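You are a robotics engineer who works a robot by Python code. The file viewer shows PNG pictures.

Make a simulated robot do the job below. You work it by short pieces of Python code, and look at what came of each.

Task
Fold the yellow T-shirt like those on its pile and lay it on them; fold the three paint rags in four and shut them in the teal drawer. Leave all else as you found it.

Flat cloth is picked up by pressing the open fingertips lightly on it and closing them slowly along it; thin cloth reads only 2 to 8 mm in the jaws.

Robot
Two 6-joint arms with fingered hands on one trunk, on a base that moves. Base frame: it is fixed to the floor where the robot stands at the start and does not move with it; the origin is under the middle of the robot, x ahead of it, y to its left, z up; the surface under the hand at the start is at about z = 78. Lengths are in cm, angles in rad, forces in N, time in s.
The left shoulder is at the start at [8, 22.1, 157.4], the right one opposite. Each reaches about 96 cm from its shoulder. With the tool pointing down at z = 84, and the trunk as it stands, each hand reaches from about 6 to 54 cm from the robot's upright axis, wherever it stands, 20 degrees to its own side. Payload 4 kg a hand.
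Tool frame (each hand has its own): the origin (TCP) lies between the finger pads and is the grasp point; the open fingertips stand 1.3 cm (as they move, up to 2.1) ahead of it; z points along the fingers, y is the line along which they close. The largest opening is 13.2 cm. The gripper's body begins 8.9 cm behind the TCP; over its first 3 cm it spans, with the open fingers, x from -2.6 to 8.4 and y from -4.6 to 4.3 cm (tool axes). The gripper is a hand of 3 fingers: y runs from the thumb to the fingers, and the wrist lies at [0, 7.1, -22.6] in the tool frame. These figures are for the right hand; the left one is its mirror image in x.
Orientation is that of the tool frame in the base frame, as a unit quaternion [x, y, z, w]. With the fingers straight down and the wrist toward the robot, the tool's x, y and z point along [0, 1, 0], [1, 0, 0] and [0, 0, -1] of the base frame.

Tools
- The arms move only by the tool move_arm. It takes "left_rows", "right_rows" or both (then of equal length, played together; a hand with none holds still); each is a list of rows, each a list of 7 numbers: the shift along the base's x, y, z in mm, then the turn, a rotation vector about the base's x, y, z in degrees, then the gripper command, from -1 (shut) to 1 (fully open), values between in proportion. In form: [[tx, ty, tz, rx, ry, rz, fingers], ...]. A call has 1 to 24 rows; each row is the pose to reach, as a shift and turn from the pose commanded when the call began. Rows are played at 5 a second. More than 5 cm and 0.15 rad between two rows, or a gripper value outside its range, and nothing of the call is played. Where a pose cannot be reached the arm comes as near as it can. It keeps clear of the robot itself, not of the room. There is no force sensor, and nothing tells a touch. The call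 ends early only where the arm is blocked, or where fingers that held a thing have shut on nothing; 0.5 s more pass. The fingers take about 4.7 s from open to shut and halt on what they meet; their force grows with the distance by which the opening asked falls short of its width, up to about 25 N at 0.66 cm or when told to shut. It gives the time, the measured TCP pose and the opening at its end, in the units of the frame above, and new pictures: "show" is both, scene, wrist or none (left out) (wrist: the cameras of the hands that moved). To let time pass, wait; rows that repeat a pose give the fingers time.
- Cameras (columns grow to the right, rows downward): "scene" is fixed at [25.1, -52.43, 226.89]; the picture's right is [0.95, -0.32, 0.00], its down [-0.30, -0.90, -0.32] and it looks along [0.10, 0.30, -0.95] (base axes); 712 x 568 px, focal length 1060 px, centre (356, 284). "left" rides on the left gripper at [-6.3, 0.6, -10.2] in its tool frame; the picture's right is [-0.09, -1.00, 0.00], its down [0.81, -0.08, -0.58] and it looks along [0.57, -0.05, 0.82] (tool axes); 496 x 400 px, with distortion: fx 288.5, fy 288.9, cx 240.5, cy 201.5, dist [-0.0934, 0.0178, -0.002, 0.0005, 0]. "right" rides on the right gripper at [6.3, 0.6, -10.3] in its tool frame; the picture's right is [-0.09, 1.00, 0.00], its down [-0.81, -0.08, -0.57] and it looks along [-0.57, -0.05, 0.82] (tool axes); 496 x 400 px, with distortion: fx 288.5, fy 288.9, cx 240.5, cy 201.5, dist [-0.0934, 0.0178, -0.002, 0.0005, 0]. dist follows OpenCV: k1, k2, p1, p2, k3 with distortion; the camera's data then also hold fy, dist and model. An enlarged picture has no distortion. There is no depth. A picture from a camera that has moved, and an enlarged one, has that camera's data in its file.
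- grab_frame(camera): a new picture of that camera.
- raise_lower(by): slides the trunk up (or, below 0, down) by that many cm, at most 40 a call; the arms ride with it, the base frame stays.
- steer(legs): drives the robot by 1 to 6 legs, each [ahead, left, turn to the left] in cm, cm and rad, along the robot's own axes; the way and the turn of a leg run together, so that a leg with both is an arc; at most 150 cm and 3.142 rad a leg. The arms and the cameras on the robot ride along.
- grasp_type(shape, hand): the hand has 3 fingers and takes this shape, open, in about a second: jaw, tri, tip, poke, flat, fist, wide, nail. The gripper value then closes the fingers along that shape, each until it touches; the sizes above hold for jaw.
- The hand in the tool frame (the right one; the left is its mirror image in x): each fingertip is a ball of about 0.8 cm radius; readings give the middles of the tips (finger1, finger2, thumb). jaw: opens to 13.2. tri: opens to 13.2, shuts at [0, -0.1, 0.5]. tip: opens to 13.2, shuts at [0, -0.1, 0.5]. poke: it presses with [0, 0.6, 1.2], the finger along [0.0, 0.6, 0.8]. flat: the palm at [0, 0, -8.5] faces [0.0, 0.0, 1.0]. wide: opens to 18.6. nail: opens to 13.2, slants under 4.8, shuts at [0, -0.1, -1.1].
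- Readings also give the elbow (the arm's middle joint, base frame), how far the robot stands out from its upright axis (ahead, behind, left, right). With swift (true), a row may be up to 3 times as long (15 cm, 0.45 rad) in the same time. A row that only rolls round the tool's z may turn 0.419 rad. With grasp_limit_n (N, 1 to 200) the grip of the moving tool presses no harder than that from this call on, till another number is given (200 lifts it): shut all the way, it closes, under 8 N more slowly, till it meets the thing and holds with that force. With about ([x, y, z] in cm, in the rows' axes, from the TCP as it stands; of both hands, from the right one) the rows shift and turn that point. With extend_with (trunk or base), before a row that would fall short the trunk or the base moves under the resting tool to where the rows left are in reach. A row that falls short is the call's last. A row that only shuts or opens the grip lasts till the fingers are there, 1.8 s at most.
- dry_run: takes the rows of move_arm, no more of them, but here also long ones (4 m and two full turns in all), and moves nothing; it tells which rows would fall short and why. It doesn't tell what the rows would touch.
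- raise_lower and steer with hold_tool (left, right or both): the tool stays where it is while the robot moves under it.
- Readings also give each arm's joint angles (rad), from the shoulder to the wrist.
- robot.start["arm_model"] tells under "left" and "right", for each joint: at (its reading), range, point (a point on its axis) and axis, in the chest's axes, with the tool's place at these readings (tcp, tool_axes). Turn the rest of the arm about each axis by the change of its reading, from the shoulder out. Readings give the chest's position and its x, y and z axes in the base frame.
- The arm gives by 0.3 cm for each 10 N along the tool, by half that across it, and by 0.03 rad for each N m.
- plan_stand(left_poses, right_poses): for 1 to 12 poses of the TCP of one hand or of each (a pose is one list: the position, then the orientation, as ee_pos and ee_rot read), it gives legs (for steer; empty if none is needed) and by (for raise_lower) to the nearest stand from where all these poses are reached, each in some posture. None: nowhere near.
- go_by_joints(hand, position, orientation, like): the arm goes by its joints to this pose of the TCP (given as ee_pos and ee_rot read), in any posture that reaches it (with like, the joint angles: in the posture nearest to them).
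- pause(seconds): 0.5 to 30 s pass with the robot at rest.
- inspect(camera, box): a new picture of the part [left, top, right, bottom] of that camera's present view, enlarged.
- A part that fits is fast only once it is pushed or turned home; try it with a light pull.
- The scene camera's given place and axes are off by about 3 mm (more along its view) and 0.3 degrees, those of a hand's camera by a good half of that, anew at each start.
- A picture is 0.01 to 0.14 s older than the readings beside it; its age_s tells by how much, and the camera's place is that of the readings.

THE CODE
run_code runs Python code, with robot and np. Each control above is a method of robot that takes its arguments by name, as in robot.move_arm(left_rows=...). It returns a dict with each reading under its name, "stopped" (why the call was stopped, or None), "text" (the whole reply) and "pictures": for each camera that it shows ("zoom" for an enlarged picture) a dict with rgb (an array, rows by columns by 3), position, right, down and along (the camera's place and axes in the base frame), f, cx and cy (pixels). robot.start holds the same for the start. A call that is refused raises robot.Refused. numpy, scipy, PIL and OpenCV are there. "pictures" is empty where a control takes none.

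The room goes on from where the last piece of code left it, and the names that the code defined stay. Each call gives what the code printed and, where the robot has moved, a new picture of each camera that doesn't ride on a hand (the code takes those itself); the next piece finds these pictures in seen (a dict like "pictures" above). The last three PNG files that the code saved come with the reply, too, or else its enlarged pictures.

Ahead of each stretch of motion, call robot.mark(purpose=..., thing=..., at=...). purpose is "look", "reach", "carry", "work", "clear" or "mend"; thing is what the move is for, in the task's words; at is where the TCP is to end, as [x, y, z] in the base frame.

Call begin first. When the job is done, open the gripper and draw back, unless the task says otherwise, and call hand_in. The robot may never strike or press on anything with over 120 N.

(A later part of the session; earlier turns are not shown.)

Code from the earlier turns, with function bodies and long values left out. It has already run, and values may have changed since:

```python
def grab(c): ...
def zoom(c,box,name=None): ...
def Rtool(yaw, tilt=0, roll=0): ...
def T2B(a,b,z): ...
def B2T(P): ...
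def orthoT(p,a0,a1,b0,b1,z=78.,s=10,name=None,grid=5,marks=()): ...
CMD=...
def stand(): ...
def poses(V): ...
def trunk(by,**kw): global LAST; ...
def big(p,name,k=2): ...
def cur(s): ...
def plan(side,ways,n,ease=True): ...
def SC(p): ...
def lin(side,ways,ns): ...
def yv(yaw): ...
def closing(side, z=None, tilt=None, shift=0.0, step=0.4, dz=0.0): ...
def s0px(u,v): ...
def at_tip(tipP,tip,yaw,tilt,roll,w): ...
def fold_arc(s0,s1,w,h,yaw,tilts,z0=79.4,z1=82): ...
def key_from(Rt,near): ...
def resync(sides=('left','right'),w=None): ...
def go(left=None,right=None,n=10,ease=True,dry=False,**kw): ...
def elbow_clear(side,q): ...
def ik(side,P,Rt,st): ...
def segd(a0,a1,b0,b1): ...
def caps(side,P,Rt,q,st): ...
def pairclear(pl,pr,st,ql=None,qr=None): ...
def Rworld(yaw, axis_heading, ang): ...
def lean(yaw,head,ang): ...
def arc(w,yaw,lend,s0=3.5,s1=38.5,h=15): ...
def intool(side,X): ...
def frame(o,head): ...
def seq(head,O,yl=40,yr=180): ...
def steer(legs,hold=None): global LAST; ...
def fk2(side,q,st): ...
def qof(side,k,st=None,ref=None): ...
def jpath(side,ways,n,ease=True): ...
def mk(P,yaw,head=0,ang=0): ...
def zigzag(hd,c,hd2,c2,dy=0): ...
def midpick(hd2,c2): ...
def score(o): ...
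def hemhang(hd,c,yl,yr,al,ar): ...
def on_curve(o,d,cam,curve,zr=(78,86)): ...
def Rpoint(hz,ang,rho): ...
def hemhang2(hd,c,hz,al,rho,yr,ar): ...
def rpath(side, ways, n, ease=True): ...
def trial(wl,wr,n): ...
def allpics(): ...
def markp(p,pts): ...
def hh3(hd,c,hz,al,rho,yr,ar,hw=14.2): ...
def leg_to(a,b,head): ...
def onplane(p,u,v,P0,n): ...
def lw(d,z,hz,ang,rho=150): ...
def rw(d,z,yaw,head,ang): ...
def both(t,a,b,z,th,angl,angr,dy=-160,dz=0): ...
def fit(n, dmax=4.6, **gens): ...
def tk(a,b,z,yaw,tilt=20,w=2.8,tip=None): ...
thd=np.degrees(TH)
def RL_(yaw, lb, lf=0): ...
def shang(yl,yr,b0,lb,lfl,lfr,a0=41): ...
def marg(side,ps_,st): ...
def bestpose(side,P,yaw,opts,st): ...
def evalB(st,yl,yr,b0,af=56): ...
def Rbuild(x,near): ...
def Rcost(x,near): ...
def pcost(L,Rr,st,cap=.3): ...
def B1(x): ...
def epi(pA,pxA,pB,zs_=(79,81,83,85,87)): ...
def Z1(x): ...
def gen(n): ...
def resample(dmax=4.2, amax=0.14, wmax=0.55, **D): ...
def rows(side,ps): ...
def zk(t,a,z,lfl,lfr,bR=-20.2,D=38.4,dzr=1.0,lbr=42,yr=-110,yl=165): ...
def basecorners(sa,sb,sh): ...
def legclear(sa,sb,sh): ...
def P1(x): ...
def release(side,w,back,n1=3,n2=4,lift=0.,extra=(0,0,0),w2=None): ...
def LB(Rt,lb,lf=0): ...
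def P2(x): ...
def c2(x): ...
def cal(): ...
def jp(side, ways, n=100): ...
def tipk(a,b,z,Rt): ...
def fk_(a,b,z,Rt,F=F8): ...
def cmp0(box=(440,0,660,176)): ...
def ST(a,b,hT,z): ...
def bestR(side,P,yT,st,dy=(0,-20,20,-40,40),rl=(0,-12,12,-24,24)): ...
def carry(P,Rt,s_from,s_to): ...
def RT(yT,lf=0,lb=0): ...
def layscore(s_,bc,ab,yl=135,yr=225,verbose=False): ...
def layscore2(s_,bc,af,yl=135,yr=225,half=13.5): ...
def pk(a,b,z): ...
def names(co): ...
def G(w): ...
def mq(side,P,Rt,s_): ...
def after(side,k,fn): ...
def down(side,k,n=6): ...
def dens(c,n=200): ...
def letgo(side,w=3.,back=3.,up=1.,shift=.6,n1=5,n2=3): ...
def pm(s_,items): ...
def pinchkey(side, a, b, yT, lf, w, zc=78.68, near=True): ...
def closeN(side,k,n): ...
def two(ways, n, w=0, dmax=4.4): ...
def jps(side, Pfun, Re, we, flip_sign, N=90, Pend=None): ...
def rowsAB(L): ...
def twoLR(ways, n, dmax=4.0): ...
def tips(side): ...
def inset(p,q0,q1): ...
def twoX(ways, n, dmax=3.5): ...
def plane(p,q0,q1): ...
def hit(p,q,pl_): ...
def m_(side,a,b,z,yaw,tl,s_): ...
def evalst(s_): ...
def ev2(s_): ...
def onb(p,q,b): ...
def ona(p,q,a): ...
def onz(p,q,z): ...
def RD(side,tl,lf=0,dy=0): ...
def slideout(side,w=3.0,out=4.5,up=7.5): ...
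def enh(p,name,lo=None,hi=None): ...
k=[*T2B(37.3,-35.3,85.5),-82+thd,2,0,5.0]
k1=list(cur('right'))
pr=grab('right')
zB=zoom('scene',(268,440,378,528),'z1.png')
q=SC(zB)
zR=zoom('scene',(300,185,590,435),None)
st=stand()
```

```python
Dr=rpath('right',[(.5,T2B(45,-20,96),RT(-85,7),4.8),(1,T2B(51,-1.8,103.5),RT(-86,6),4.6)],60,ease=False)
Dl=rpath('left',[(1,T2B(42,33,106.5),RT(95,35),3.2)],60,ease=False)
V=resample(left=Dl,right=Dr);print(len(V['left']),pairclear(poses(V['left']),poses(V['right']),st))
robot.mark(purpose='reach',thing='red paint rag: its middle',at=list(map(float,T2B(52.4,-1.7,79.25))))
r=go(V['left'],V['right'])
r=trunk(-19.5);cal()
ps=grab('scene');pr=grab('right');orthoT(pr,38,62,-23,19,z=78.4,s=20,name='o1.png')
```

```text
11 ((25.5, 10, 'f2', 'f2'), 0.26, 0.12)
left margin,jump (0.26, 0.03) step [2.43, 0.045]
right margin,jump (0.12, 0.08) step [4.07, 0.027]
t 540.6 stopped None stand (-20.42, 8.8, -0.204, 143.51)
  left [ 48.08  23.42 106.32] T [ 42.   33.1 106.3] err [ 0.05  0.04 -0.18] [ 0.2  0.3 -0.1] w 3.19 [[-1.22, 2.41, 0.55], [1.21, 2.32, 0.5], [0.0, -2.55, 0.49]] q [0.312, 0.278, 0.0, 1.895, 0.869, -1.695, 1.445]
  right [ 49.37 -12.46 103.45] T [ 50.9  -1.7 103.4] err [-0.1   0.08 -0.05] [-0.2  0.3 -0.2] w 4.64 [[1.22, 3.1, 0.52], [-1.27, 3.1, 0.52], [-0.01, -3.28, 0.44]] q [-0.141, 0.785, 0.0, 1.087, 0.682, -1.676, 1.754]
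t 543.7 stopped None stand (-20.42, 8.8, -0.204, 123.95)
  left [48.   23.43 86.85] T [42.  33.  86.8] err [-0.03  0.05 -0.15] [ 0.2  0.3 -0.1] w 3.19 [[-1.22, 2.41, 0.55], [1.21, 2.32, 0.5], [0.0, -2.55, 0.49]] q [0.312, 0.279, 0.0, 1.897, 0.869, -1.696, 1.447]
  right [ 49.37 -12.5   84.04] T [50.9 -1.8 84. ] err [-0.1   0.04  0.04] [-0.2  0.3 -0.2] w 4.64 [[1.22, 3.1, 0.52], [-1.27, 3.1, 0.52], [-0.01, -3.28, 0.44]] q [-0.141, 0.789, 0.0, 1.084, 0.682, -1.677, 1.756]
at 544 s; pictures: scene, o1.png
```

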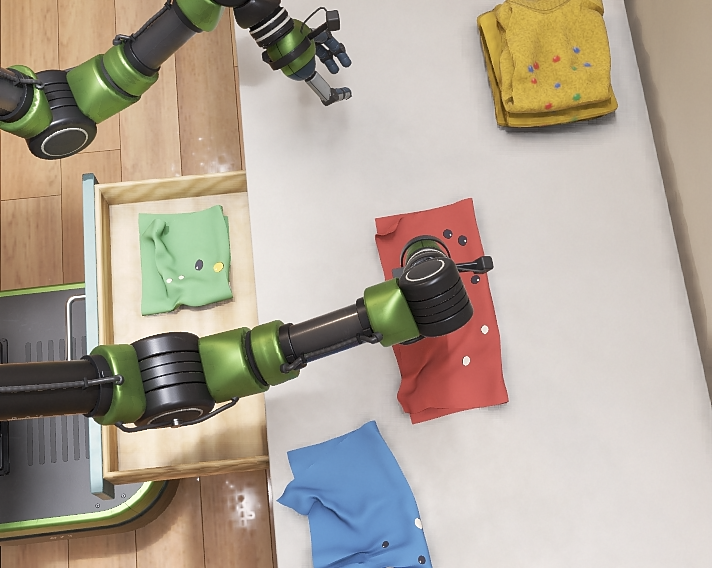

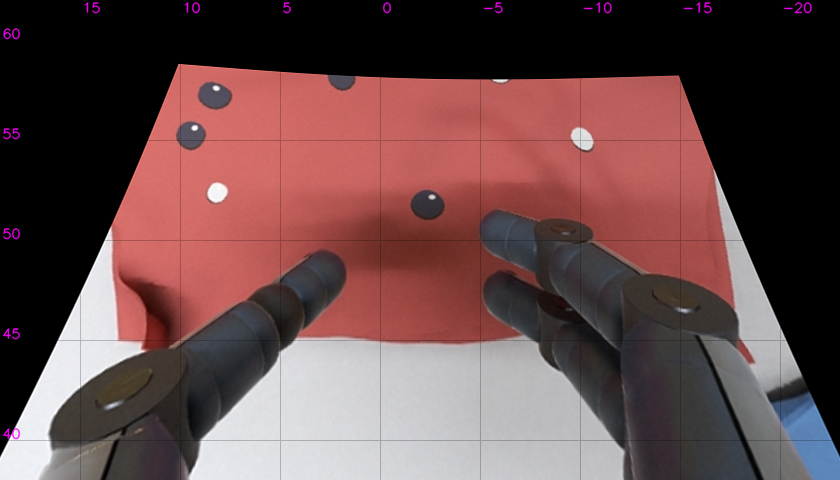

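```python
kRd=[*T2B(52.4,-1.45,79.2),-86+thd,1.5,0,4.6]
r=go(right=down('right',kRd,5))
print([B2T(t).round(2).tolist() for t in tips('right')])
r=go(right=closing('right',dz=-.2))
ps=grab('scene');pr=grab('right');big(pr,'r.png');orthoT(SC(ps),38,66,-23,19,z=78.4,s=20,name='o1.png')
```

```text
right margin,jump (0.3, 0.19) step [1.41, 0.057]
t 545.1 stopped None stand (-20.43, 8.8, -0.204, 123.96)
  left [47.92 23.45 86.85] T [41.9 33.  86.8] err [-0.08  0.02  0.  ] [ 0.2  0.1 -0.1] w 3.19 [[-1.22, 2.41, 0.55], [1.21, 2.32, 0.5], [0.0, -2.55, 0.49]] q [0.312, 0.278, 0.0, 1.895, 0.869, -1.695, 1.447]
  right [ 51.03 -12.37  79.58] T [52.5 -1.3 79.6] err [0.12 0.12 0.38] [ 0.1 -0.1 -0.4] w 4.62 [[1.22, 3.1, 0.52], [-1.27, 3.1, 0.52], [0.0, -3.16, 0.4]] q [-0.147, 0.951, 0.0, 0.648, 0.67, -1.536, 1.655]
[[53.91, -4.34, 79.14], [51.42, -4.49, 79.13], [52.29, 1.84, 79.1]]
right margin,jump (0.29, 0.04) step [0.03, 0.0]
t 550.7 stopped None stand (-20.42, 8.8, -0.204, 123.95)
  left [47.97 23.43 86.83] T [41.9 33.  86.8] err [-0.03  0.   -0.02] [ 0.2  0.1 -0.1] w 3.19 [[-1.22, 2.41, 0.55], [1.21, 2.32, 0.5], [0.0, -2.55, 0.49]] q [0.312, 0.278, 0.0, 1.894, 0.869, -1.695, 1.447]
  right [ 51.04 -12.47  79.26] T [52.5 -1.4 79.3] err [0.13 0.02 0.26] [-0.3 -0.1 -0.4] w 1.08 [[1.21, 0.75, 0.25], [-1.25, 0.91, 0.22], [0.01, -0.62, -0.03]] q [-0.148, 0.953, 0.0, 0.637, 0.665, -1.527, 1.651]
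at 551 s; pictures: scene, r.png, o1.png
```

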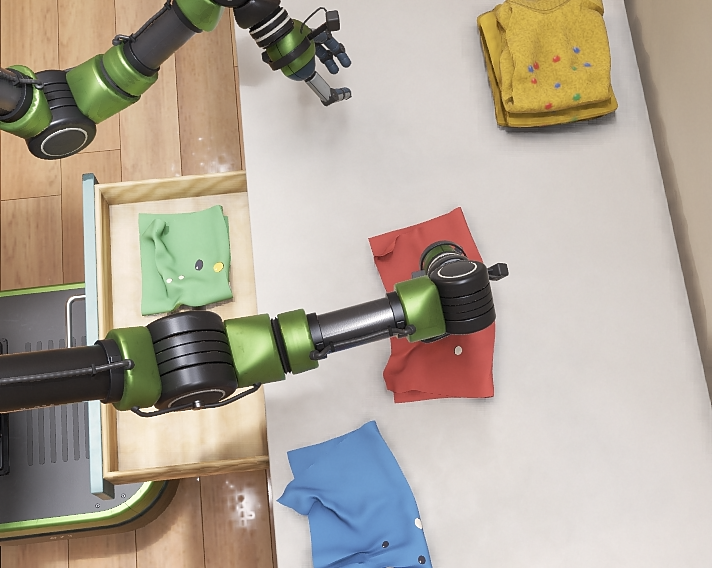

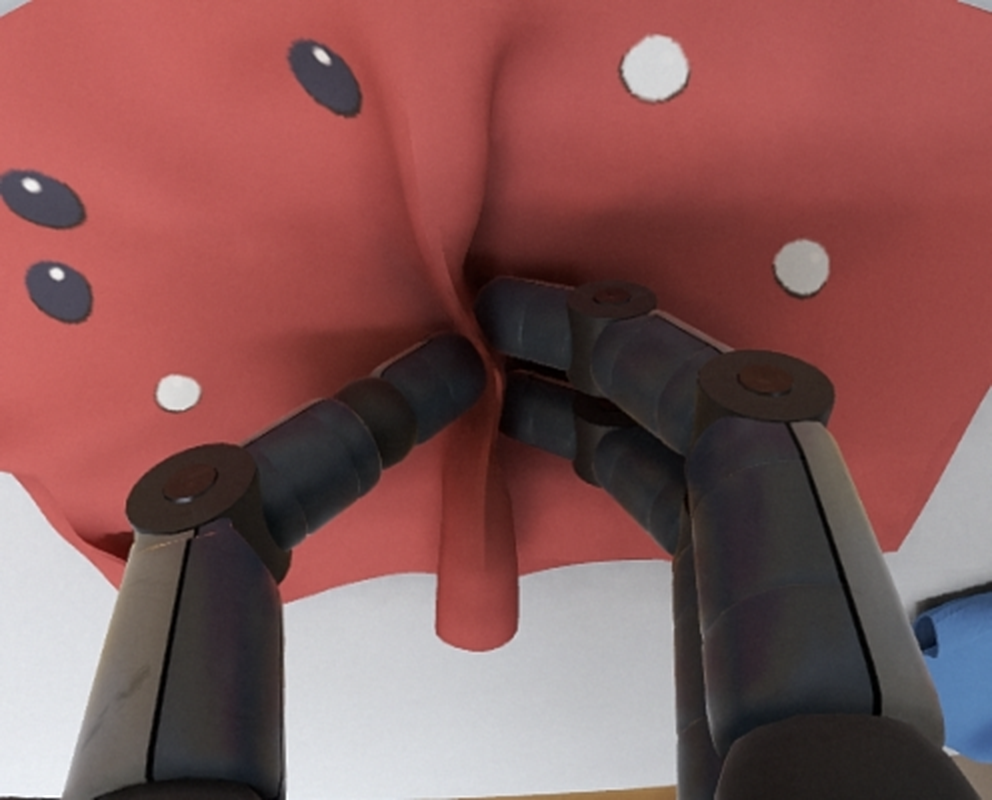

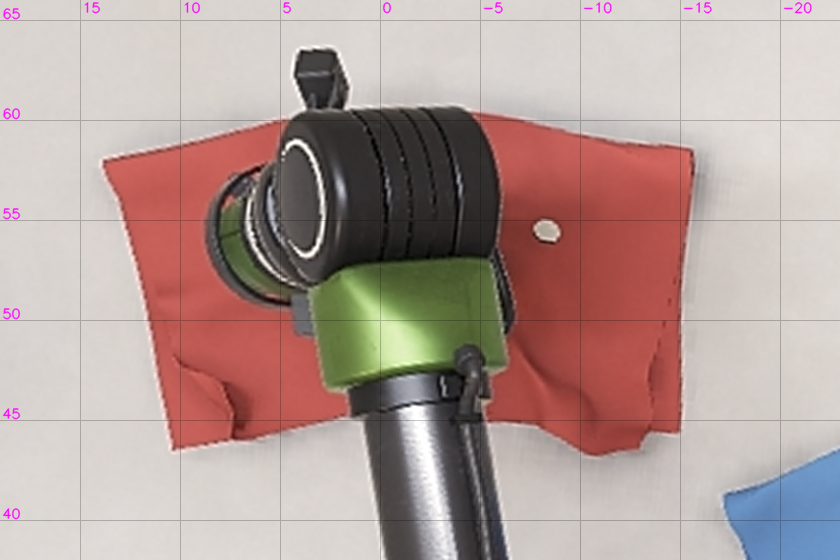

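```python
robot.mark(purpose='work',thing='red paint rag: second fold',at=list(map(float,T2B(52.4,-1.4,99))))
r=trunk(20.5);cal()
ps=grab('scene');pr=grab('right');big(pr,'r.png');zG=zoom('scene',(370,190,560,380),'z1.png');pl=grab('left');big(pl,'l.png')
```

```text
t 553.6 stopped None stand (-20.42, 8.8, -0.204, 144.54)
  left [ 48.01  23.4  107.22] T [ 42.   33.  107.2] err [ 0.01 -0.03 -0.13] [ 0.2  0.3 -0.1] w 3.19 [[-1.22, 2.41, 0.55], [1.21, 2.32, 0.5], [0.0, -2.55, 0.49]] q [0.312, 0.276, 0.0, 1.894, 0.869, -1.693, 1.443]
  right [ 50.96 -12.45  99.28] T [52.4 -1.4 99.3] err [ 0.05  0.04 -0.22] [-0.3  0.1 -0.4] w 0.9 [[1.21, 0.75, 0.25], [-1.23, 0.89, 0.37], [0.06, -0.45, -0.04]] q [-0.148, 0.948, 0.0, 0.632, 0.665, -1.522, 1.646]
at 554 s; pictures: scene, r.png, z1.png, l.png
```

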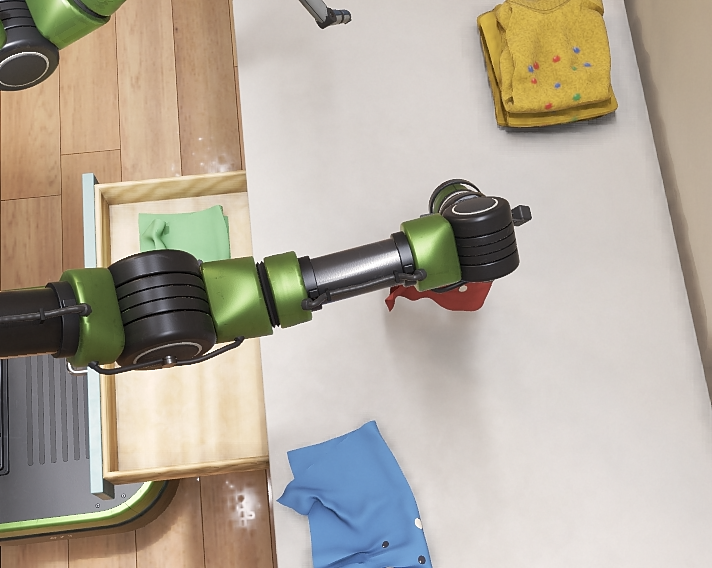

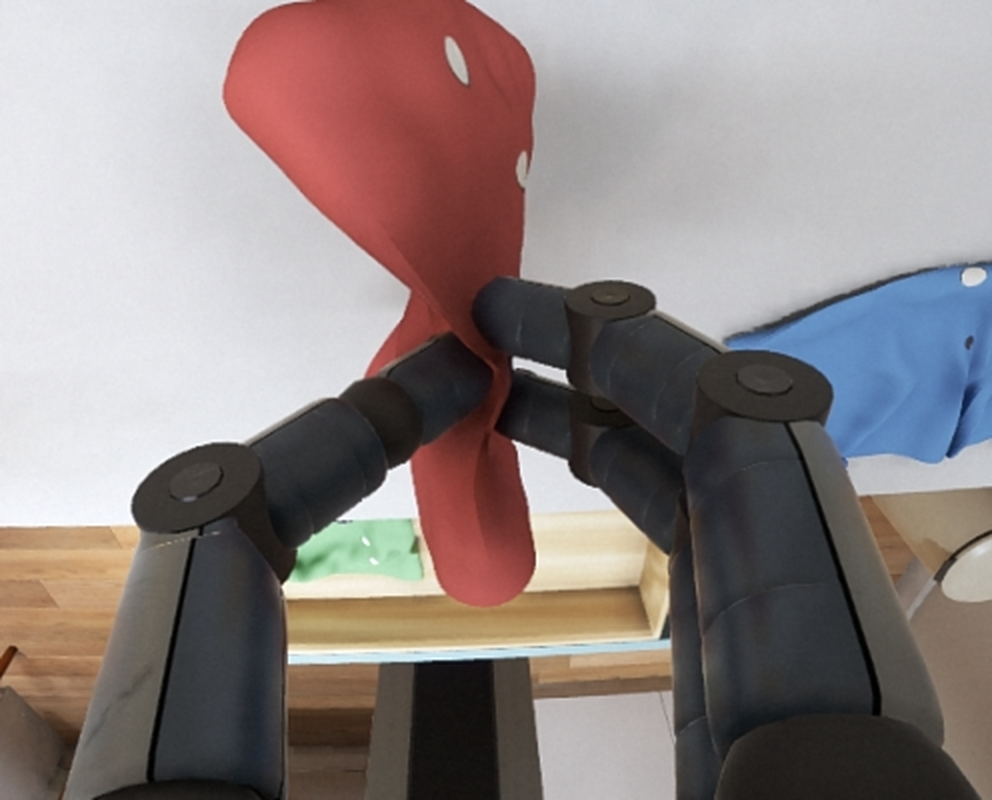

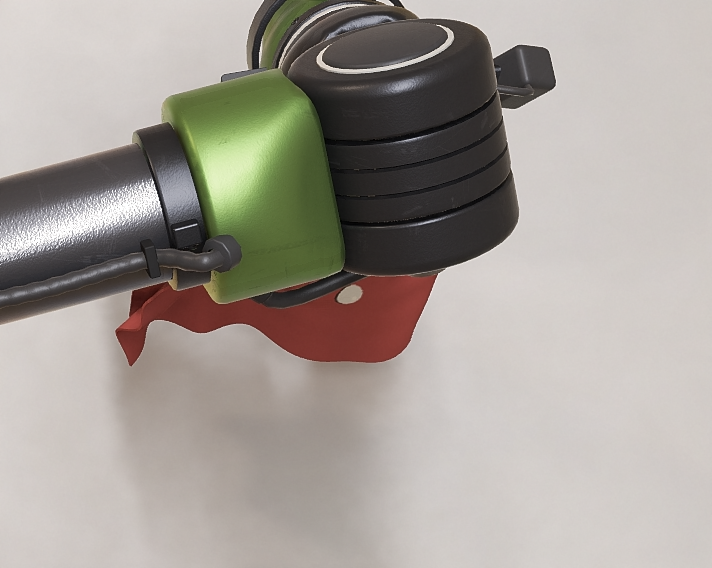

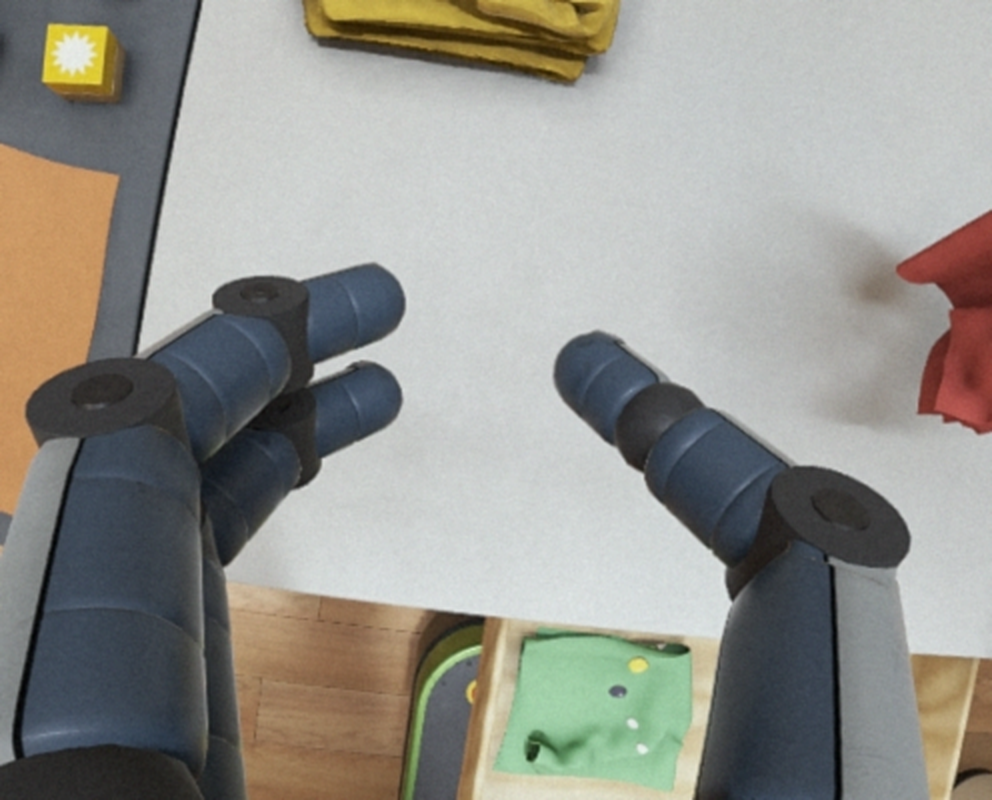

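```python
st=stand()
wR=[(.2,T2B(39,-8,98),RD('right',6,10,-3),0),(.4,T2B(26.5,-17,96.5),RD('right',14,13,-7),0),(.53,T2B(18,-24,95.2),RD('right',16,13,-7),0),(.645,T2B(14.6,-26,87),RD('right',16,4,-3),0),(.73,T2B(14.4,-20.8,82),RD('right',20),0),(.84,T2B(14.4,-13,77.3),RD('right',31),0),(.935,T2B(14.4,-6.5,73.5),RD('right',41),0),(1,T2B(14.4,-2.5,71.7),RD('right',45),0)]
VR=resample(dmax=3.5,right=rpath('right',wR,120,ease=False))['right'];print(len(VR));print(np.array([B2T(v[:3]) for v in VR]).round(1).tolist())
print(pairclear([(CMD['left']['P'],CMD['left']['R'],0)]*len(VR),poses(VR),st))
go(right=VR,dry=True)
if len(VR)<=24:
    robot.mark(purpose='carry',thing='red paint rag: into the teal drawer',at=list(map(float,T2B(14.4,-2.5,71.7))))
    r=go(right=VR)
    ps=grab('scene');pr=grab('right');big(pr,'r.png');zG=zoom('scene',(80,300,300,490),'z1.png')
```

```text
24
[[50.5, -2.2, 99.1], [47.4, -3.6, 98.8], [44.3, -5.1, 98.5], [41.3, -6.7, 98.2], [38.3, -8.4, 97.9], [35.4, -10.3, 97.6], [32.6, -12.3, 97.3], [29.9, -14.4, 96.9], [27.1, -16.5, 96.6], [24.5, -18.7, 96.3], [21.8, -20.9, 96.0], [19.2, -23.1, 95.6], [16.8, -24.7, 94.0], [15.4, -25.5, 90.9], [14.6, -26.0, 87.6], [14.5, -24.5, 84.7], [14.4, -21.7, 82.6], [14.4, -18.8, 80.7], [14.4, -15.9, 78.9], [14.4, -12.9, 77.2], [14.4, -9.9, 75.4], [14.4, -6.9, 73.7], [14.4, -3.8, 72.2], [14.4, -2.5, 71.7]]
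((18.5, 23, 'up', 'wr'), 0.33, 0.18)
right margin,jump (0.18, 0.29) step [3.46, 0.082]
ok
right margin,jump (0.18, 0.29) step [3.46, 0.082]
t 560.7 stopped None stand (-20.43, 8.8, -0.204, 144.52)
  left [ 48.03  23.41 107.34] T [ 42.   33.  107.3] err [0.02 0.01 0.12] [ 0.2  0.3 -0.1] w 3.19 [[-1.22, 2.41, 0.55], [1.21, 2.32, 0.5], [0.0, -2.55, 0.49]] q [0.312, 0.279, 0.0, 1.89, 0.867, -1.693, 1.445]
  right [13.46 -5.53 71.88] T [14.3 -2.6 71.9] err [-0.09 -0.04  0.18] [-0.5 -0.2 -0.5] w 0.88 [[1.21, 0.75, 0.25], [-1.23, 0.89, 0.37], [0.06, -0.45, -0.04]] q [-0.757, 0.091, 0.0, 1.148, -0.075, -1.3, 2.363]
at 561 s; pictures: scene, r.png, z1.png
```

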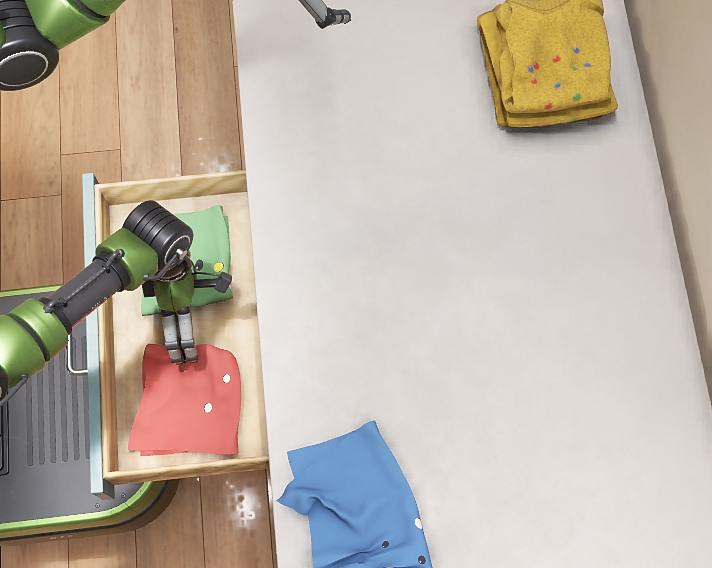

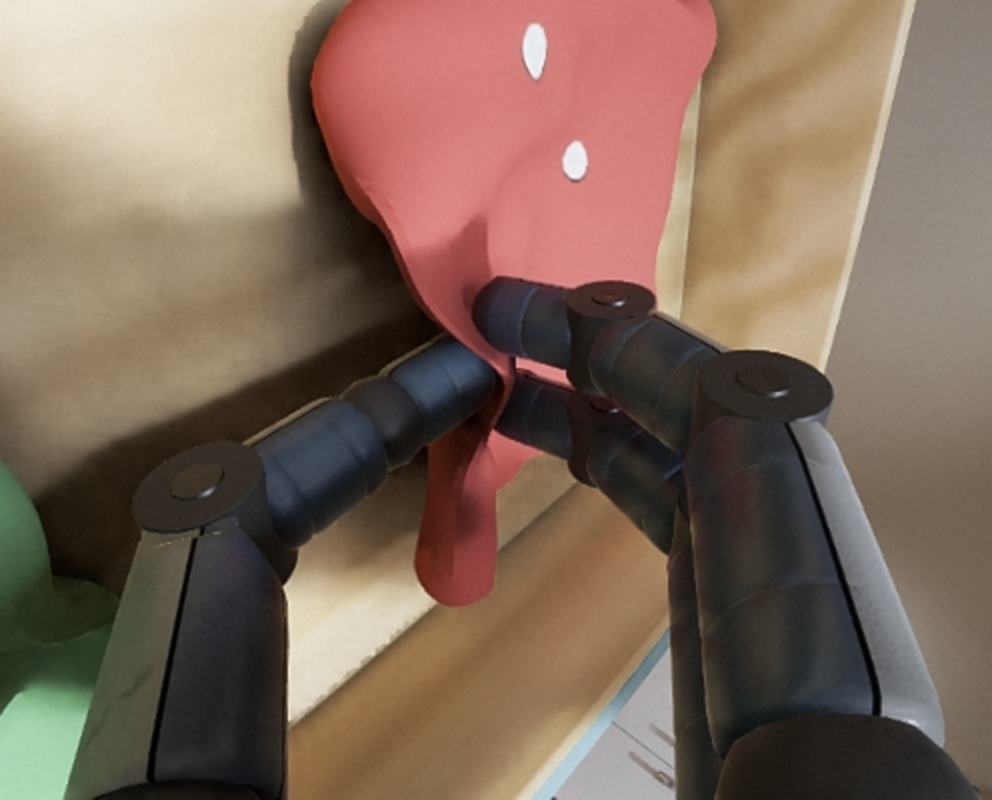

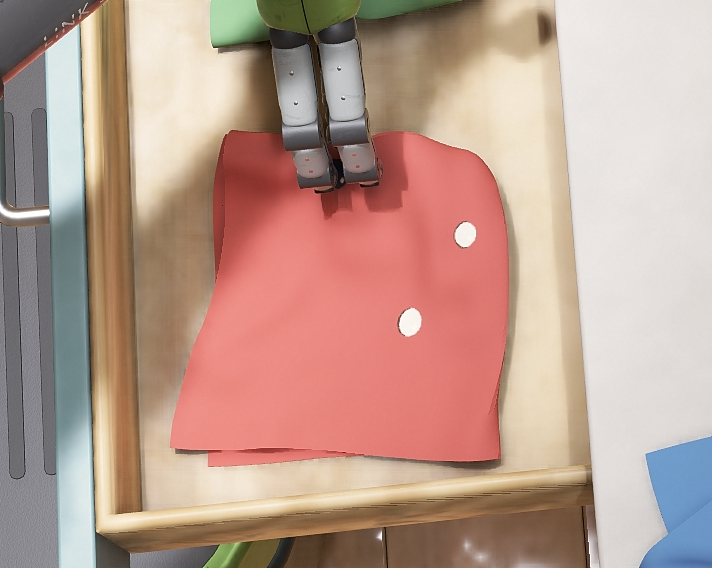

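```python
robot.mark(purpose='clear',thing='red paint rag',at=list(map(float,T2B(14.4,1,80))))
k=np.array(cur('right'),float);k1=k.copy();k1[6]=3.0;k1[2]+=.5;d=yv(thd+90)
k2=k1.copy();k2[:3]+=d*2.9+[0,0,1.7];k3=k1.copy();k3[:3]+=d*3.4+[0,0,8];k3[4]-=15
r=go(right=np.vstack([lin('right',[k1],[5]),after('right',k1,lambda:plan('right',[(.45,k2),(1,k3)],6))]))
ps=grab('scene');pr=grab('right');big(pr,'r.png');zG=zoom('scene',(80,300,300,490),'z1.png');zB=zoom('scene',(265,410,460,568),'z2.png')
```

```text
right margin,jump (0.54, 0.2) step [2.75, 0.129]
t 563.4 stopped None stand (-20.43, 8.8, -0.204, 144.52)
  left [ 48.05  23.41 107.34] T [ 42.   33.  107.3] err [0.04 0.01 0.12] [ 0.2  0.3 -0.1] w 3.19 [[-1.22, 2.41, 0.55], [1.21, 2.32, 0.5], [0.0, -2.55, 0.49]] q [0.311, 0.279, 0.0, 1.89, 0.867, -1.693, 1.445]
  right [14.24 -2.16 80.37] T [14.4  0.9 80.4] err [-0.02  0.    0.17] [-0.3  0.2 -0.2] w 2.95 [[1.22, 2.33, 0.41], [-1.2, 2.26, 0.5], [0.0, -2.4, 0.41]] q [-0.709, -0.033, 0.0, 1.614, 0.129, -1.47, 2.281]
at 563 s; pictures: scene, r.png, z1.png, z2.png
```

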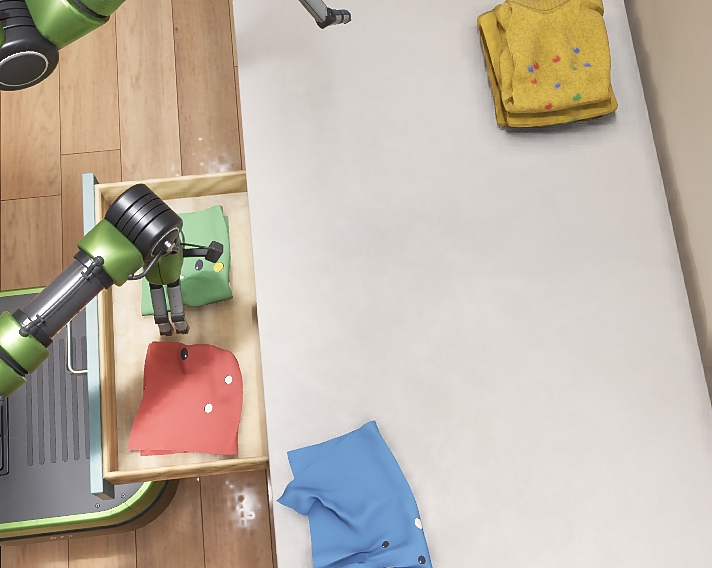

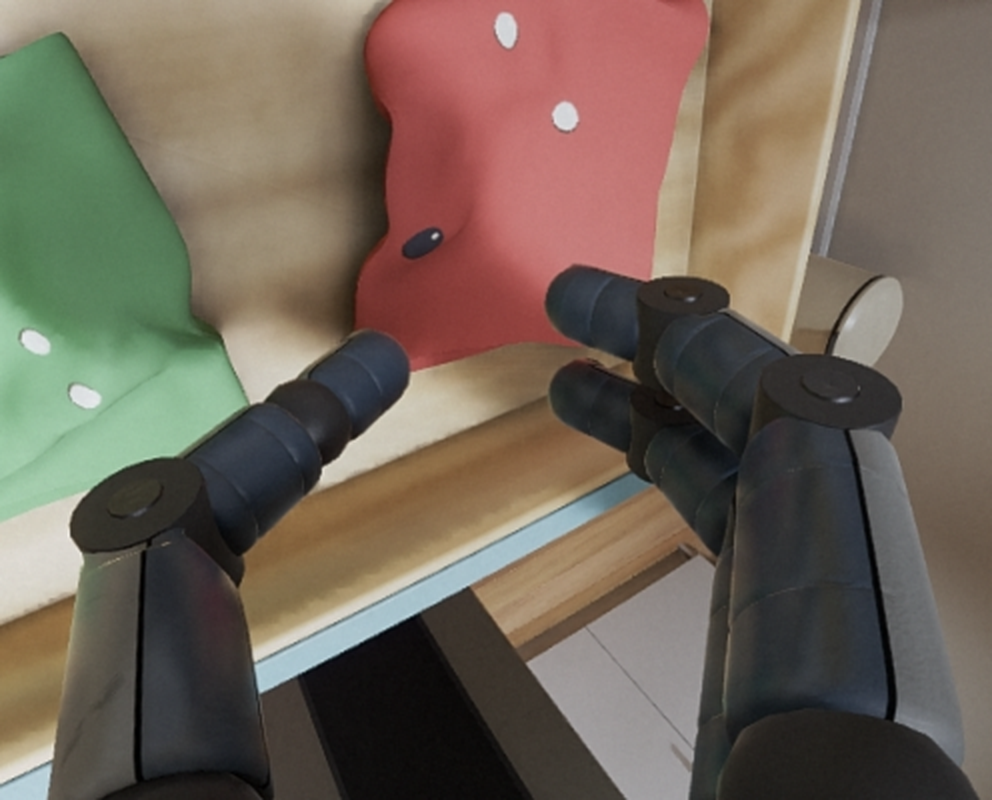

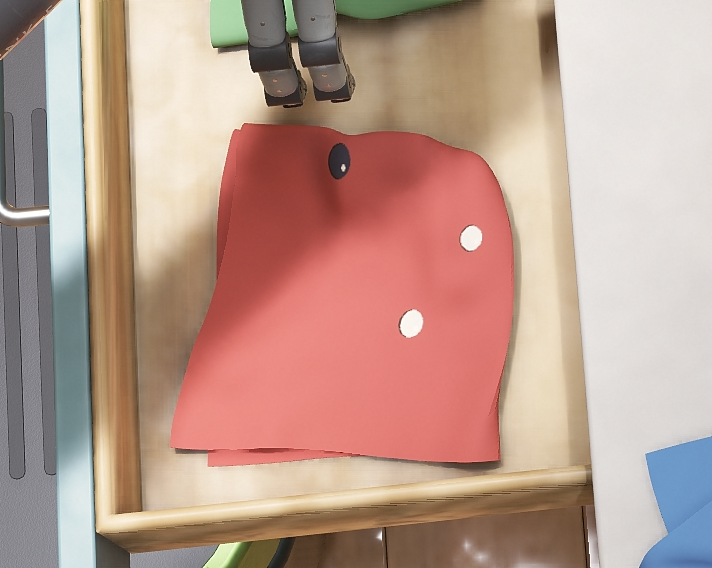

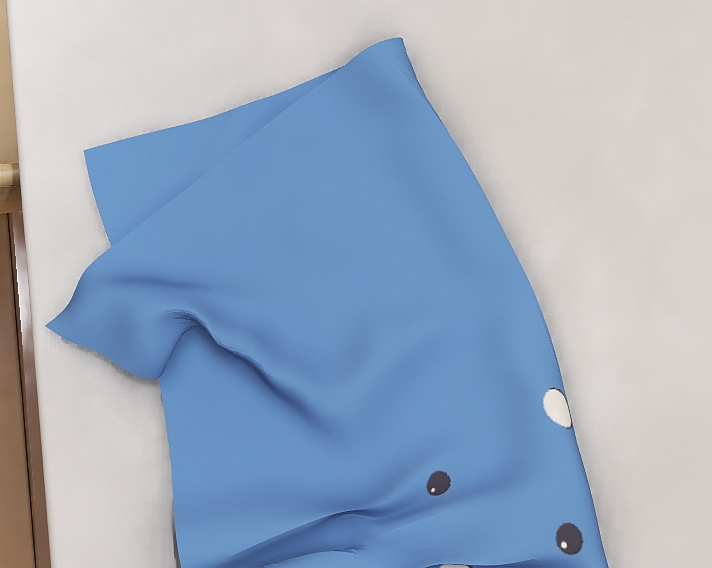

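```python
orthoT(SC(zB),23,50,-40,-12,z=78.4,s=28,name='o1.png',grid=2)
st=stand()
print('pinch',mq('right',T2B(36.1,-23.9,79.2),Rtool(-80+thd,1.5,0),st))
for p in((37,-25,92),(38.5,-23,104),(39,-15,100),(39.5,-5,91),(40,3,83),(40,6,81.3)):
    o=[(mq('right',T2B(*p),RD('right',tl,lf,dy),st)[0],tl,lf,dy) for tl in(15,30,45) for lf in(0,8) for dy in(0,5)]
    print('  ',p,sorted(o)[::-1][:8])
print([mq('right',T2B(40,b,79.2),Rtool(-90+thd,1.5,0),st)[0] for b in(-12,-8,-4,0)])
```

```text
pinch (0.34, [0.3, 0.4, 0.0, 0.9, 0.6, -1.7, 1.1])
   (37, -25, 92) [(0.35, 45, 8, 0), (0.29, 45, 8, 5), (0.28, 30, 8, 0), (0.25, 45, 0, 0), (0.23, 30, 8, 5), (0.22, 15, 8, 0), (0.2, 45, 0, 5), (0.19, 30, 0, 0)]
   (38.5, -23, 104) [(0.04, 45, 8, 0), (-0.01, 45, 8, 5), (-0.01, 30, 8, 0), (-0.02, 15, 8, 0), (-0.05, 45, 0, 0), (-0.06, 30, 8, 5), (-0.07, 15, 8, 5), (-0.09, 45, 0, 5)]
   (39, -15, 100) [(0.15, 45, 8, 0), (0.13, 30, 8, 0), (0.13, 15, 8, 0), (0.11, 45, 8, 5), (0.08, 30, 8, 5), (0.08, 15, 8, 5), (0.07, 45, 0, 0), (0.05, 30, 0, 0)]
   (39.5, -5, 91) [(0.45, 15, 8, 0), (0.44, 45, 8, 0), (0.44, 30, 8, 0), (0.4, 45, 8, 5), (0.4, 15, 8, 5), (0.39, 45, 0, 0), (0.39, 30, 8, 5), (0.37, 30, 0, 0)]
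   (40, 3, 83) [(0.72, 15, 8, 0), (0.69, 15, 8, 5), (0.54, 30, 8, 0), (0.54, 15, 0, 0), (0.5, 30, 8, 5), (0.49, 15, 0, 5), (0.28, 30, 0, 0), (0.21, 30, 0, 5)]
   (40, 6, 81.3) [(0.58, 15, 8, 0), (0.54, 15, 8, 5), (0.35, 15, 0, 0), (0.31, 30, 8, 0), (0.28, 15, 0, 5), (0.25, 30, 8, 5), (-9, 45, 8, 5), (-9, 45, 8, 0)]
[0.55, 0.54, 0.51, 0.46]
at 563 s; pictures: o1.png
```

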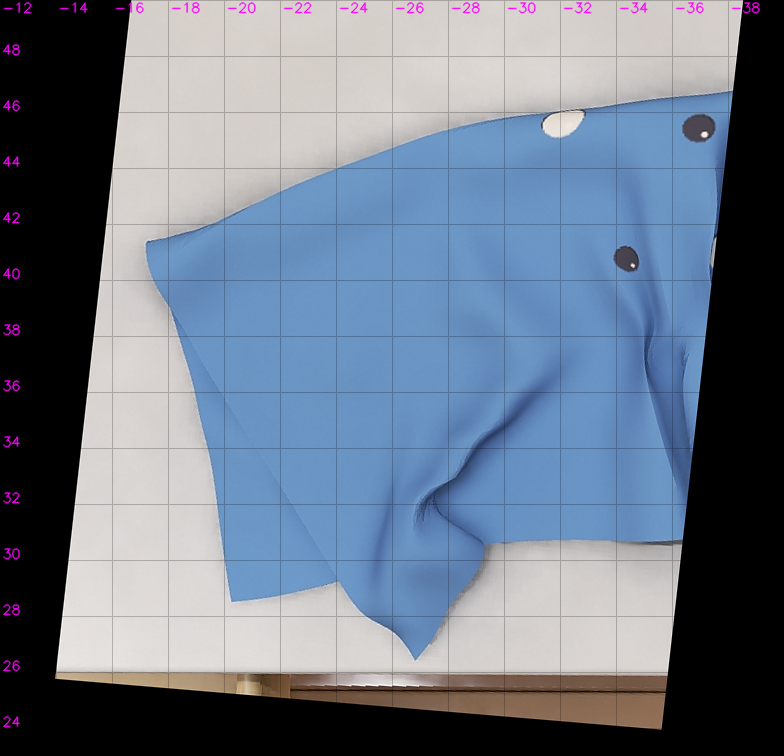

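```python
st=stand()
for ch in(138,140,142):
    s_=(*st[:3],ch);print(ch,[mq('left',T2B(31.6,-27.5,79.7),RT(y,0,2),s_) for y in(100,115,125)],[mq('right',T2B(31.5,-44,79.4),RT(y,0,-2),s_)[0] for y in(-80,-95,-110)])
wl=[(.5,T2B(36,2,99),RT(105,22),3.2),(1,T2B(30.5,-25.5,90),RT(115,8,-4),3.2)]
wr=[(.25,T2B(19,-9,87),RD('right',24,5),3),(.6,T2B(27,-30,91),RD('right',10,10,-4),3),(1,T2B(31,-44.5,90.5),RT(-98,12),3)]
V=resample(left=rpath('left',wl,80,ease=False),right=rpath('right',wr,80,ease=False));go(V['left'],V['right'],dry=True)
print(len(V['left']),pairclear(poses(V['left']),poses(V['right']),st))
```

```text
138 [(-9, None), (-9, None), (-9, None)] [0.03, 0.13, 0.25]
140 [(-9, None), (-9, None), (-9, None)] [0.09, 0.19, 0.3]
142 [(-9, None), (-9, None), (-9, None)] [0.16, 0.25, 0.36]
left margin,jump (0.26, 0.17) step [3.98, 0.044]
right margin,jump (0.09, 0.14) step [3.98, 0.05]
ok
17 ((8.4, 16, 'f2', 'f2'), 0.26, 0.09)
at 563 s; pictures: scene
```

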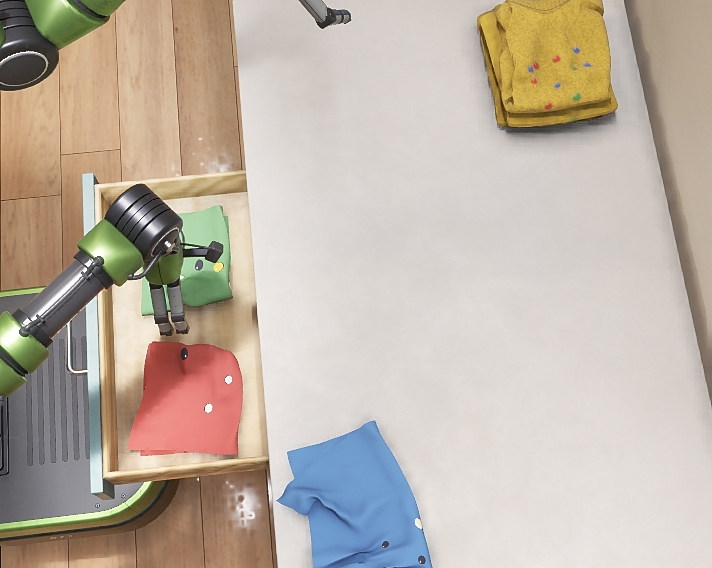

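```python
for sb,ch in((-6,144.5),(-9,144.5),(-9,147)):
    s_=ST(-22.5,sb,0,ch);print(sb,ch,'L',[mq('left',T2B(31.6,-27.5,79.7),RT(y,0,0),s_)[0] for y in(100,115,125)],'R',[mq('right',T2B(31.5,-44,79.4),RT(y,0,-2),s_)[0] for y in(-80,-95,-110)],'ridge',mq('right',T2B(40,sb,79.2),RT(-90,0,-1.5),s_)[0])
    for a,z in((30,111),(23,110),(21.5,106),(27,100),(49,92.6)):
        o=[(mq('right',T2B(a,sb-11.5,z),RD('right',tl,lf,dy),s_)[0],tl,lf,dy) for tl in(0,10) for lf in(10,20,30,40) for dy in(-5,-15)]
        print('   ',a,z,sorted(o)[::-1][:4])
    print('   lay',[mq('right',T2B(*p),RD('right',*q),s_)[0] for p,q in(((26.5,-17,96.5),(14,13,-7)),((18,-24,95.2),(16,13,-7)),((14.6,-26,87),(16,4,-3)),((14.4,-20.8,82),(20,)),((14.4,-2.5,73),(45,)))])
```

```text
-6 144.5 L [0.14, 0.29, 0.25] R [0.22, 0.33, 0.47] ridge 0.29
    30 111 [(0.25, 0, 30, -5), (0.24, 10, 30, -5), (0.24, 0, 20, -15), (0.23, 10, 30, -15)]
    23 110 [(0.14, 0, 20, -5), (0.12, 10, 20, -15), (0.11, 0, 20, -15), (0.09, 0, 10, -15)]
    21.5 106 [(0.19, 0, 10, -15), (0.16, 10, 20, -5), (0.15, 0, 20, -5), (0.14, 10, 20, -15)]
    27 100 [(0.4, 0, 20, -5), (0.39, 0, 20, -15), (0.38, 10, 20, -5), (0.38, 10, 20, -15)]
    49 92.6 [(1.06, 0, 40, -15), (1.04, 10, 40, -15), (1.02, 10, 40, -5), (0.98, 0, 40, -5)]
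   lay [0.37, 0.3, 0.29, 0.4, 0.51]
-9 144.5 L [0.38, 0.47, 0.28] R [0.23, 0.35, 0.49] ridge 0.29
    30 111 [(0.25, 0, 30, -5), (0.24, 10, 30, -5), (0.24, 0, 20, -15), (0.23, 10, 30, -15)]
    23 110 [(0.14, 0, 20, -5), (0.12, 10, 20, -15), (0.11, 0, 20, -15), (0.09, 0, 10, -15)]
    21.5 106 [(0.19, 0, 10, -15), (0.16, 10, 20, -5), (0.15, 0, 20, -5), (0.14, 10, 20, -15)]
    27 100 [(0.4, 0, 20, -5), (0.39, 0, 20, -15), (0.38, 10, 20, -5), (0.38, 10, 20, -15)]
    49 92.6 [(1.06, 0, 40, -15), (1.04, 10, 40, -15), (1.02, 10, 40, -5), (0.98, 0, 40, -5)]
   lay [0.39, 0.31, 0.33, 0.43, 0.36]
-9 147 L [0.13, 0.28, 0.33] R [0.31, 0.42, 0.55] ridge -9
    30 111 [(0.31, 0, 20, -15), (0.28, 10, 30, -5), (0.28, 0, 30, -5), (0.26, 10, 30, -15)]
    23 110 [(0.17, 0, 20, -5), (0.15, 10, 20, -5), (0.15, 10, 20, -15), (0.15, 0, 20, -15)]
    21.5 106 [(0.25, 0, 10, -15), (0.21, 10, 10, -15), (0.2, 10, 20, -5), (0.2, 0, 20, -5)]
    27 100 [(0.46, 0, 20, -5), (0.45, 10, 20, -5), (0.44, 0, 20, -15), (0.43, 10, 20, -15)]
    49 92.6 [(1.04, 10, 40, -15), (1.03, 10, 40, -5), (1.02, 0, 40, -15), (1.01, 0, 40, -5)]
   lay [0.46, 0.36, 0.32, 0.44, -0.03]
at 563 s; pictures: none, as the robot has not moved
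```

```python
robot.mark(purpose='mend',thing='blue paint rag: take its two top corners to refold it',at=list(map(float,T2B(31,-44.5,80))))
r=steer([leg_to(-22.4,-8,0+thd)]);cal();st=stand()
print(B2T(np.array([*stand()[:2],0])),np.degrees(stand()[2])-thd)
wl=[(.5,T2B(36,-4,97),RT(103,22),3.2),(1,T2B(30.3,-26,86),RT(112,8),3.2)]
wr=[(.3,T2B(19.5,-20,86),RD('right',22,5),3),(.65,T2B(27,-34,88.5),RD('right',9,10,-4),3),(1,T2B(31,-44.5,87),RT(-98,10),3)]
V=resample(left=rpath('left',wl,80,ease=False),right=rpath('right',wr,80,ease=False))
print(len(V['left']),pairclear(poses(V['left']),poses(V['right']),st));print(np.array([B2T(v[:3]) for v in V['right']]).round(1).tolist())
r=go(V['left'],V['right'])
ps=grab('scene');pr=grab('right');pl=grab('left');big(pl,'l.png');big(pr,'r.png');orthoT(pr,22,46,-56,-28,z=78.5,s=30,name='o1.png',grid=2)
```

```text
t 565.5 stopped None stand (-23.48, -3.33, -0.221, 144.52)
  left [ 44.97  10.88 107.3 ] T [ 41.7  20.1 107.3] err [-0.23  0.78  0.08] [0.1 0.2 0.3] w 3.19 [[-1.22, 2.41, 0.55], [1.21, 2.32, 0.5], [0.0, -2.55, 0.49]] q [0.312, 0.279, 0.0, 1.89, 0.867, -1.693, 1.445]
  right [ 10.87 -14.38  80.36] T [ 13.7 -11.8  80.4] err [-0.15  0.5   0.16] [-0.4  0.3 -0.1] w 2.95 [[1.22, 2.33, 0.41], [-1.2, 2.26, 0.5], [0.0, -2.4, 0.41]] q [-0.709, -0.031, 0.0, 1.613, 0.127, -1.471, 2.283]
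[-22.24601363  -8.21670115   0.        ] -0.46236727239119446
14 ((7.5, 13, 'f2', 'f2'), 0.34, 0.24)
[[14.5, -12.7, 81.4], [15.9, -14.6, 83.0], [17.3, -16.6, 84.4], [18.8, -18.9, 85.6], [20.3, -21.4, 86.4], [22.1, -24.4, 87.2], [23.9, -27.7, 87.8], [25.6, -30.9, 88.3], [27.0, -33.9, 88.5], [28.1, -36.6, 88.4], [29.1, -39.1, 88.3], [30.0, -41.5, 87.9], [30.8, -43.7, 87.3], [31.0, -44.5, 87.0]]
left margin,jump (0.34, 0.13) step [4.01, 0.047]
right margin,jump (0.24, 0.13) step [3.81, 0.058]
t 569.6 stopped None stand (-23.48, -3.33, -0.221, 144.52)
  left [ 24.09 -31.89  86.08] T [ 30.3 -26.1  86.1] err [-0.03 -0.07  0.08] [0.4 0.3 0.2] w 3.19 [[-1.22, 2.41, 0.55], [1.21, 2.32, 0.5], [0.0, -2.55, 0.49]] q [-0.705, 0.358, 0.0, 1.25, 0.286, -0.902, 2.529]
  right [ 20.96 -50.08  86.95] T [ 31.1 -44.5  87. ] err [ 0.06 -0.03 -0.05] [-0.4  0.1 -0.1] w 2.95 [[1.22, 2.33, 0.41], [-1.2, 2.26, 0.5], [0.0, -2.4, 0.41]] q [0.469, 0.201, 0.0, 1.501, 0.74, -1.759, 1.293]
at 570 s; pictures: scene, l.png, r.png, o1.png
```

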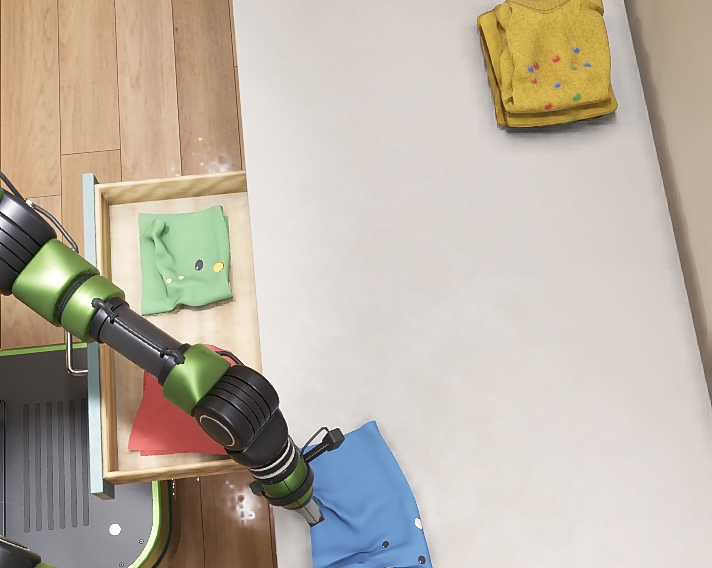

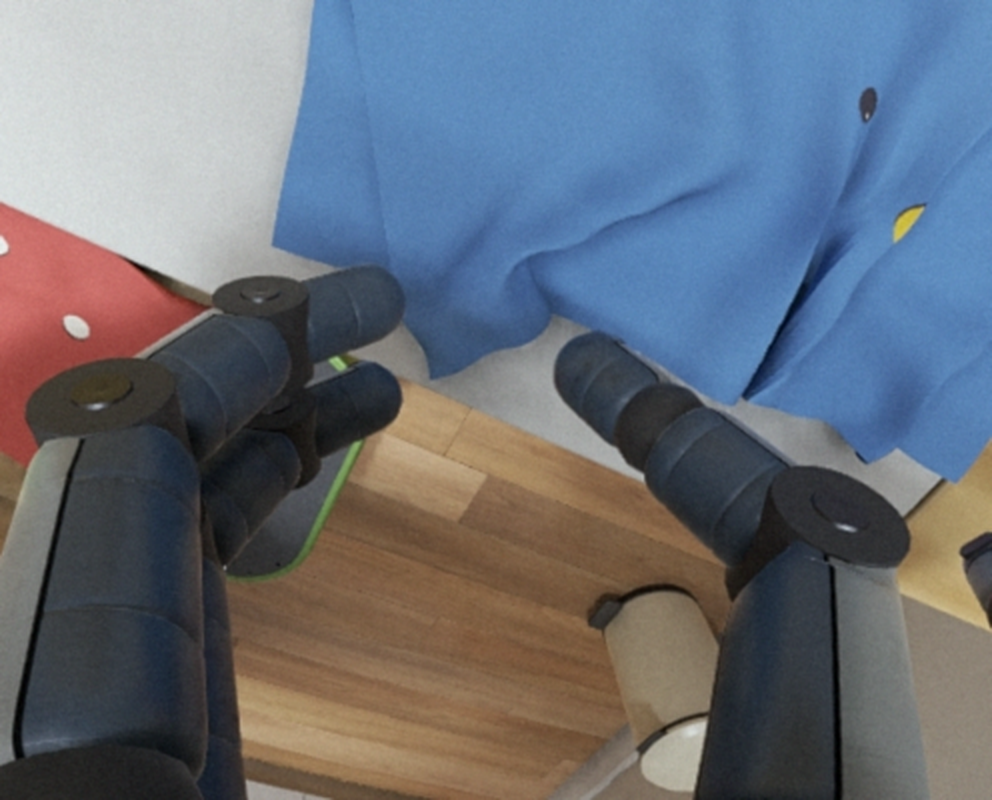

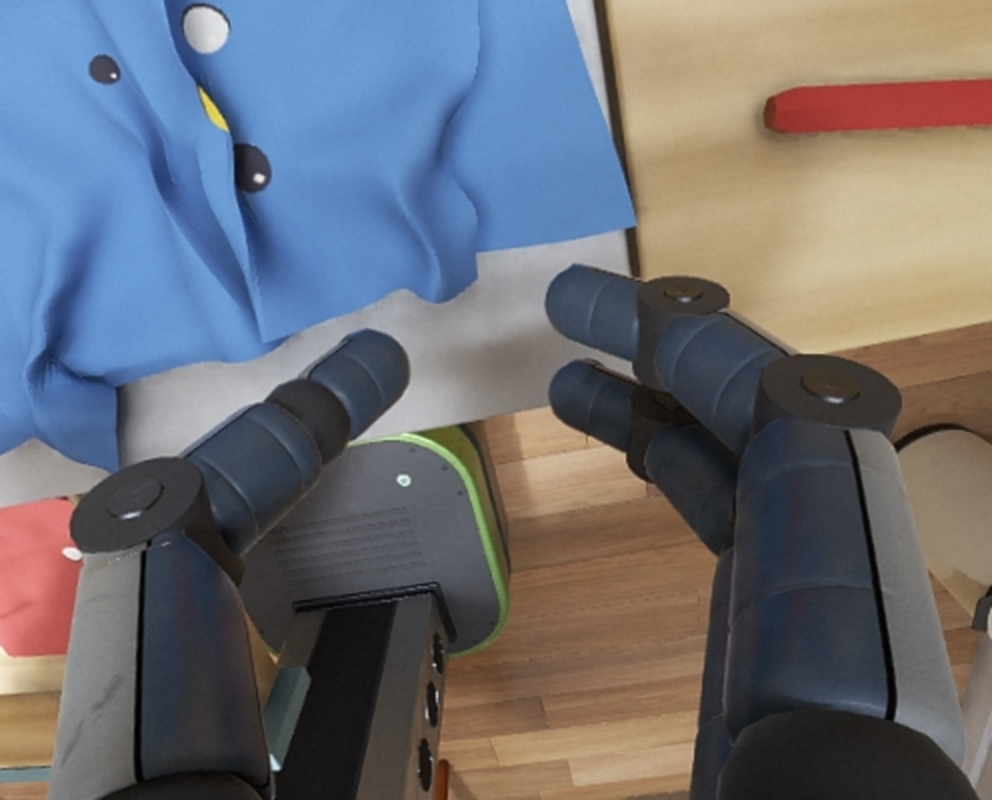

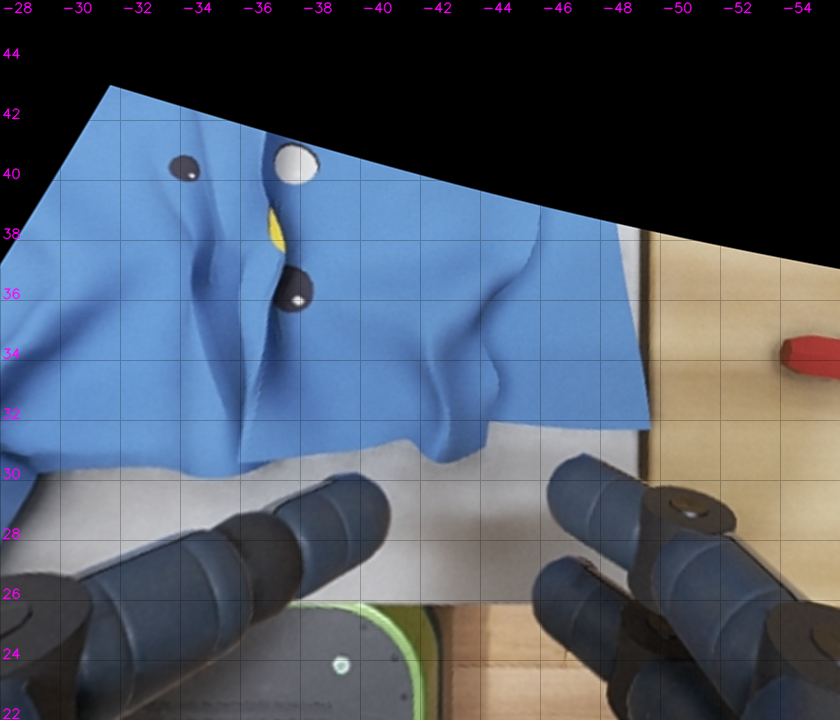

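```python
zL=zoom('left',(170,70,330,200),'z1.png');zRr=zoom('right',(160,50,290,165),'z2.png');zL2=zoom('left',(380,150,496,250),'z3.png')
print(zL['rgb'].shape,zRr['rgb'].shape,zL2['rgb'].shape)
```

```text
(394, 496, 3) (394, 496, 3) (394, 496, 3)
at 570 s; pictures: z1.png, z2.png, z3.png
```

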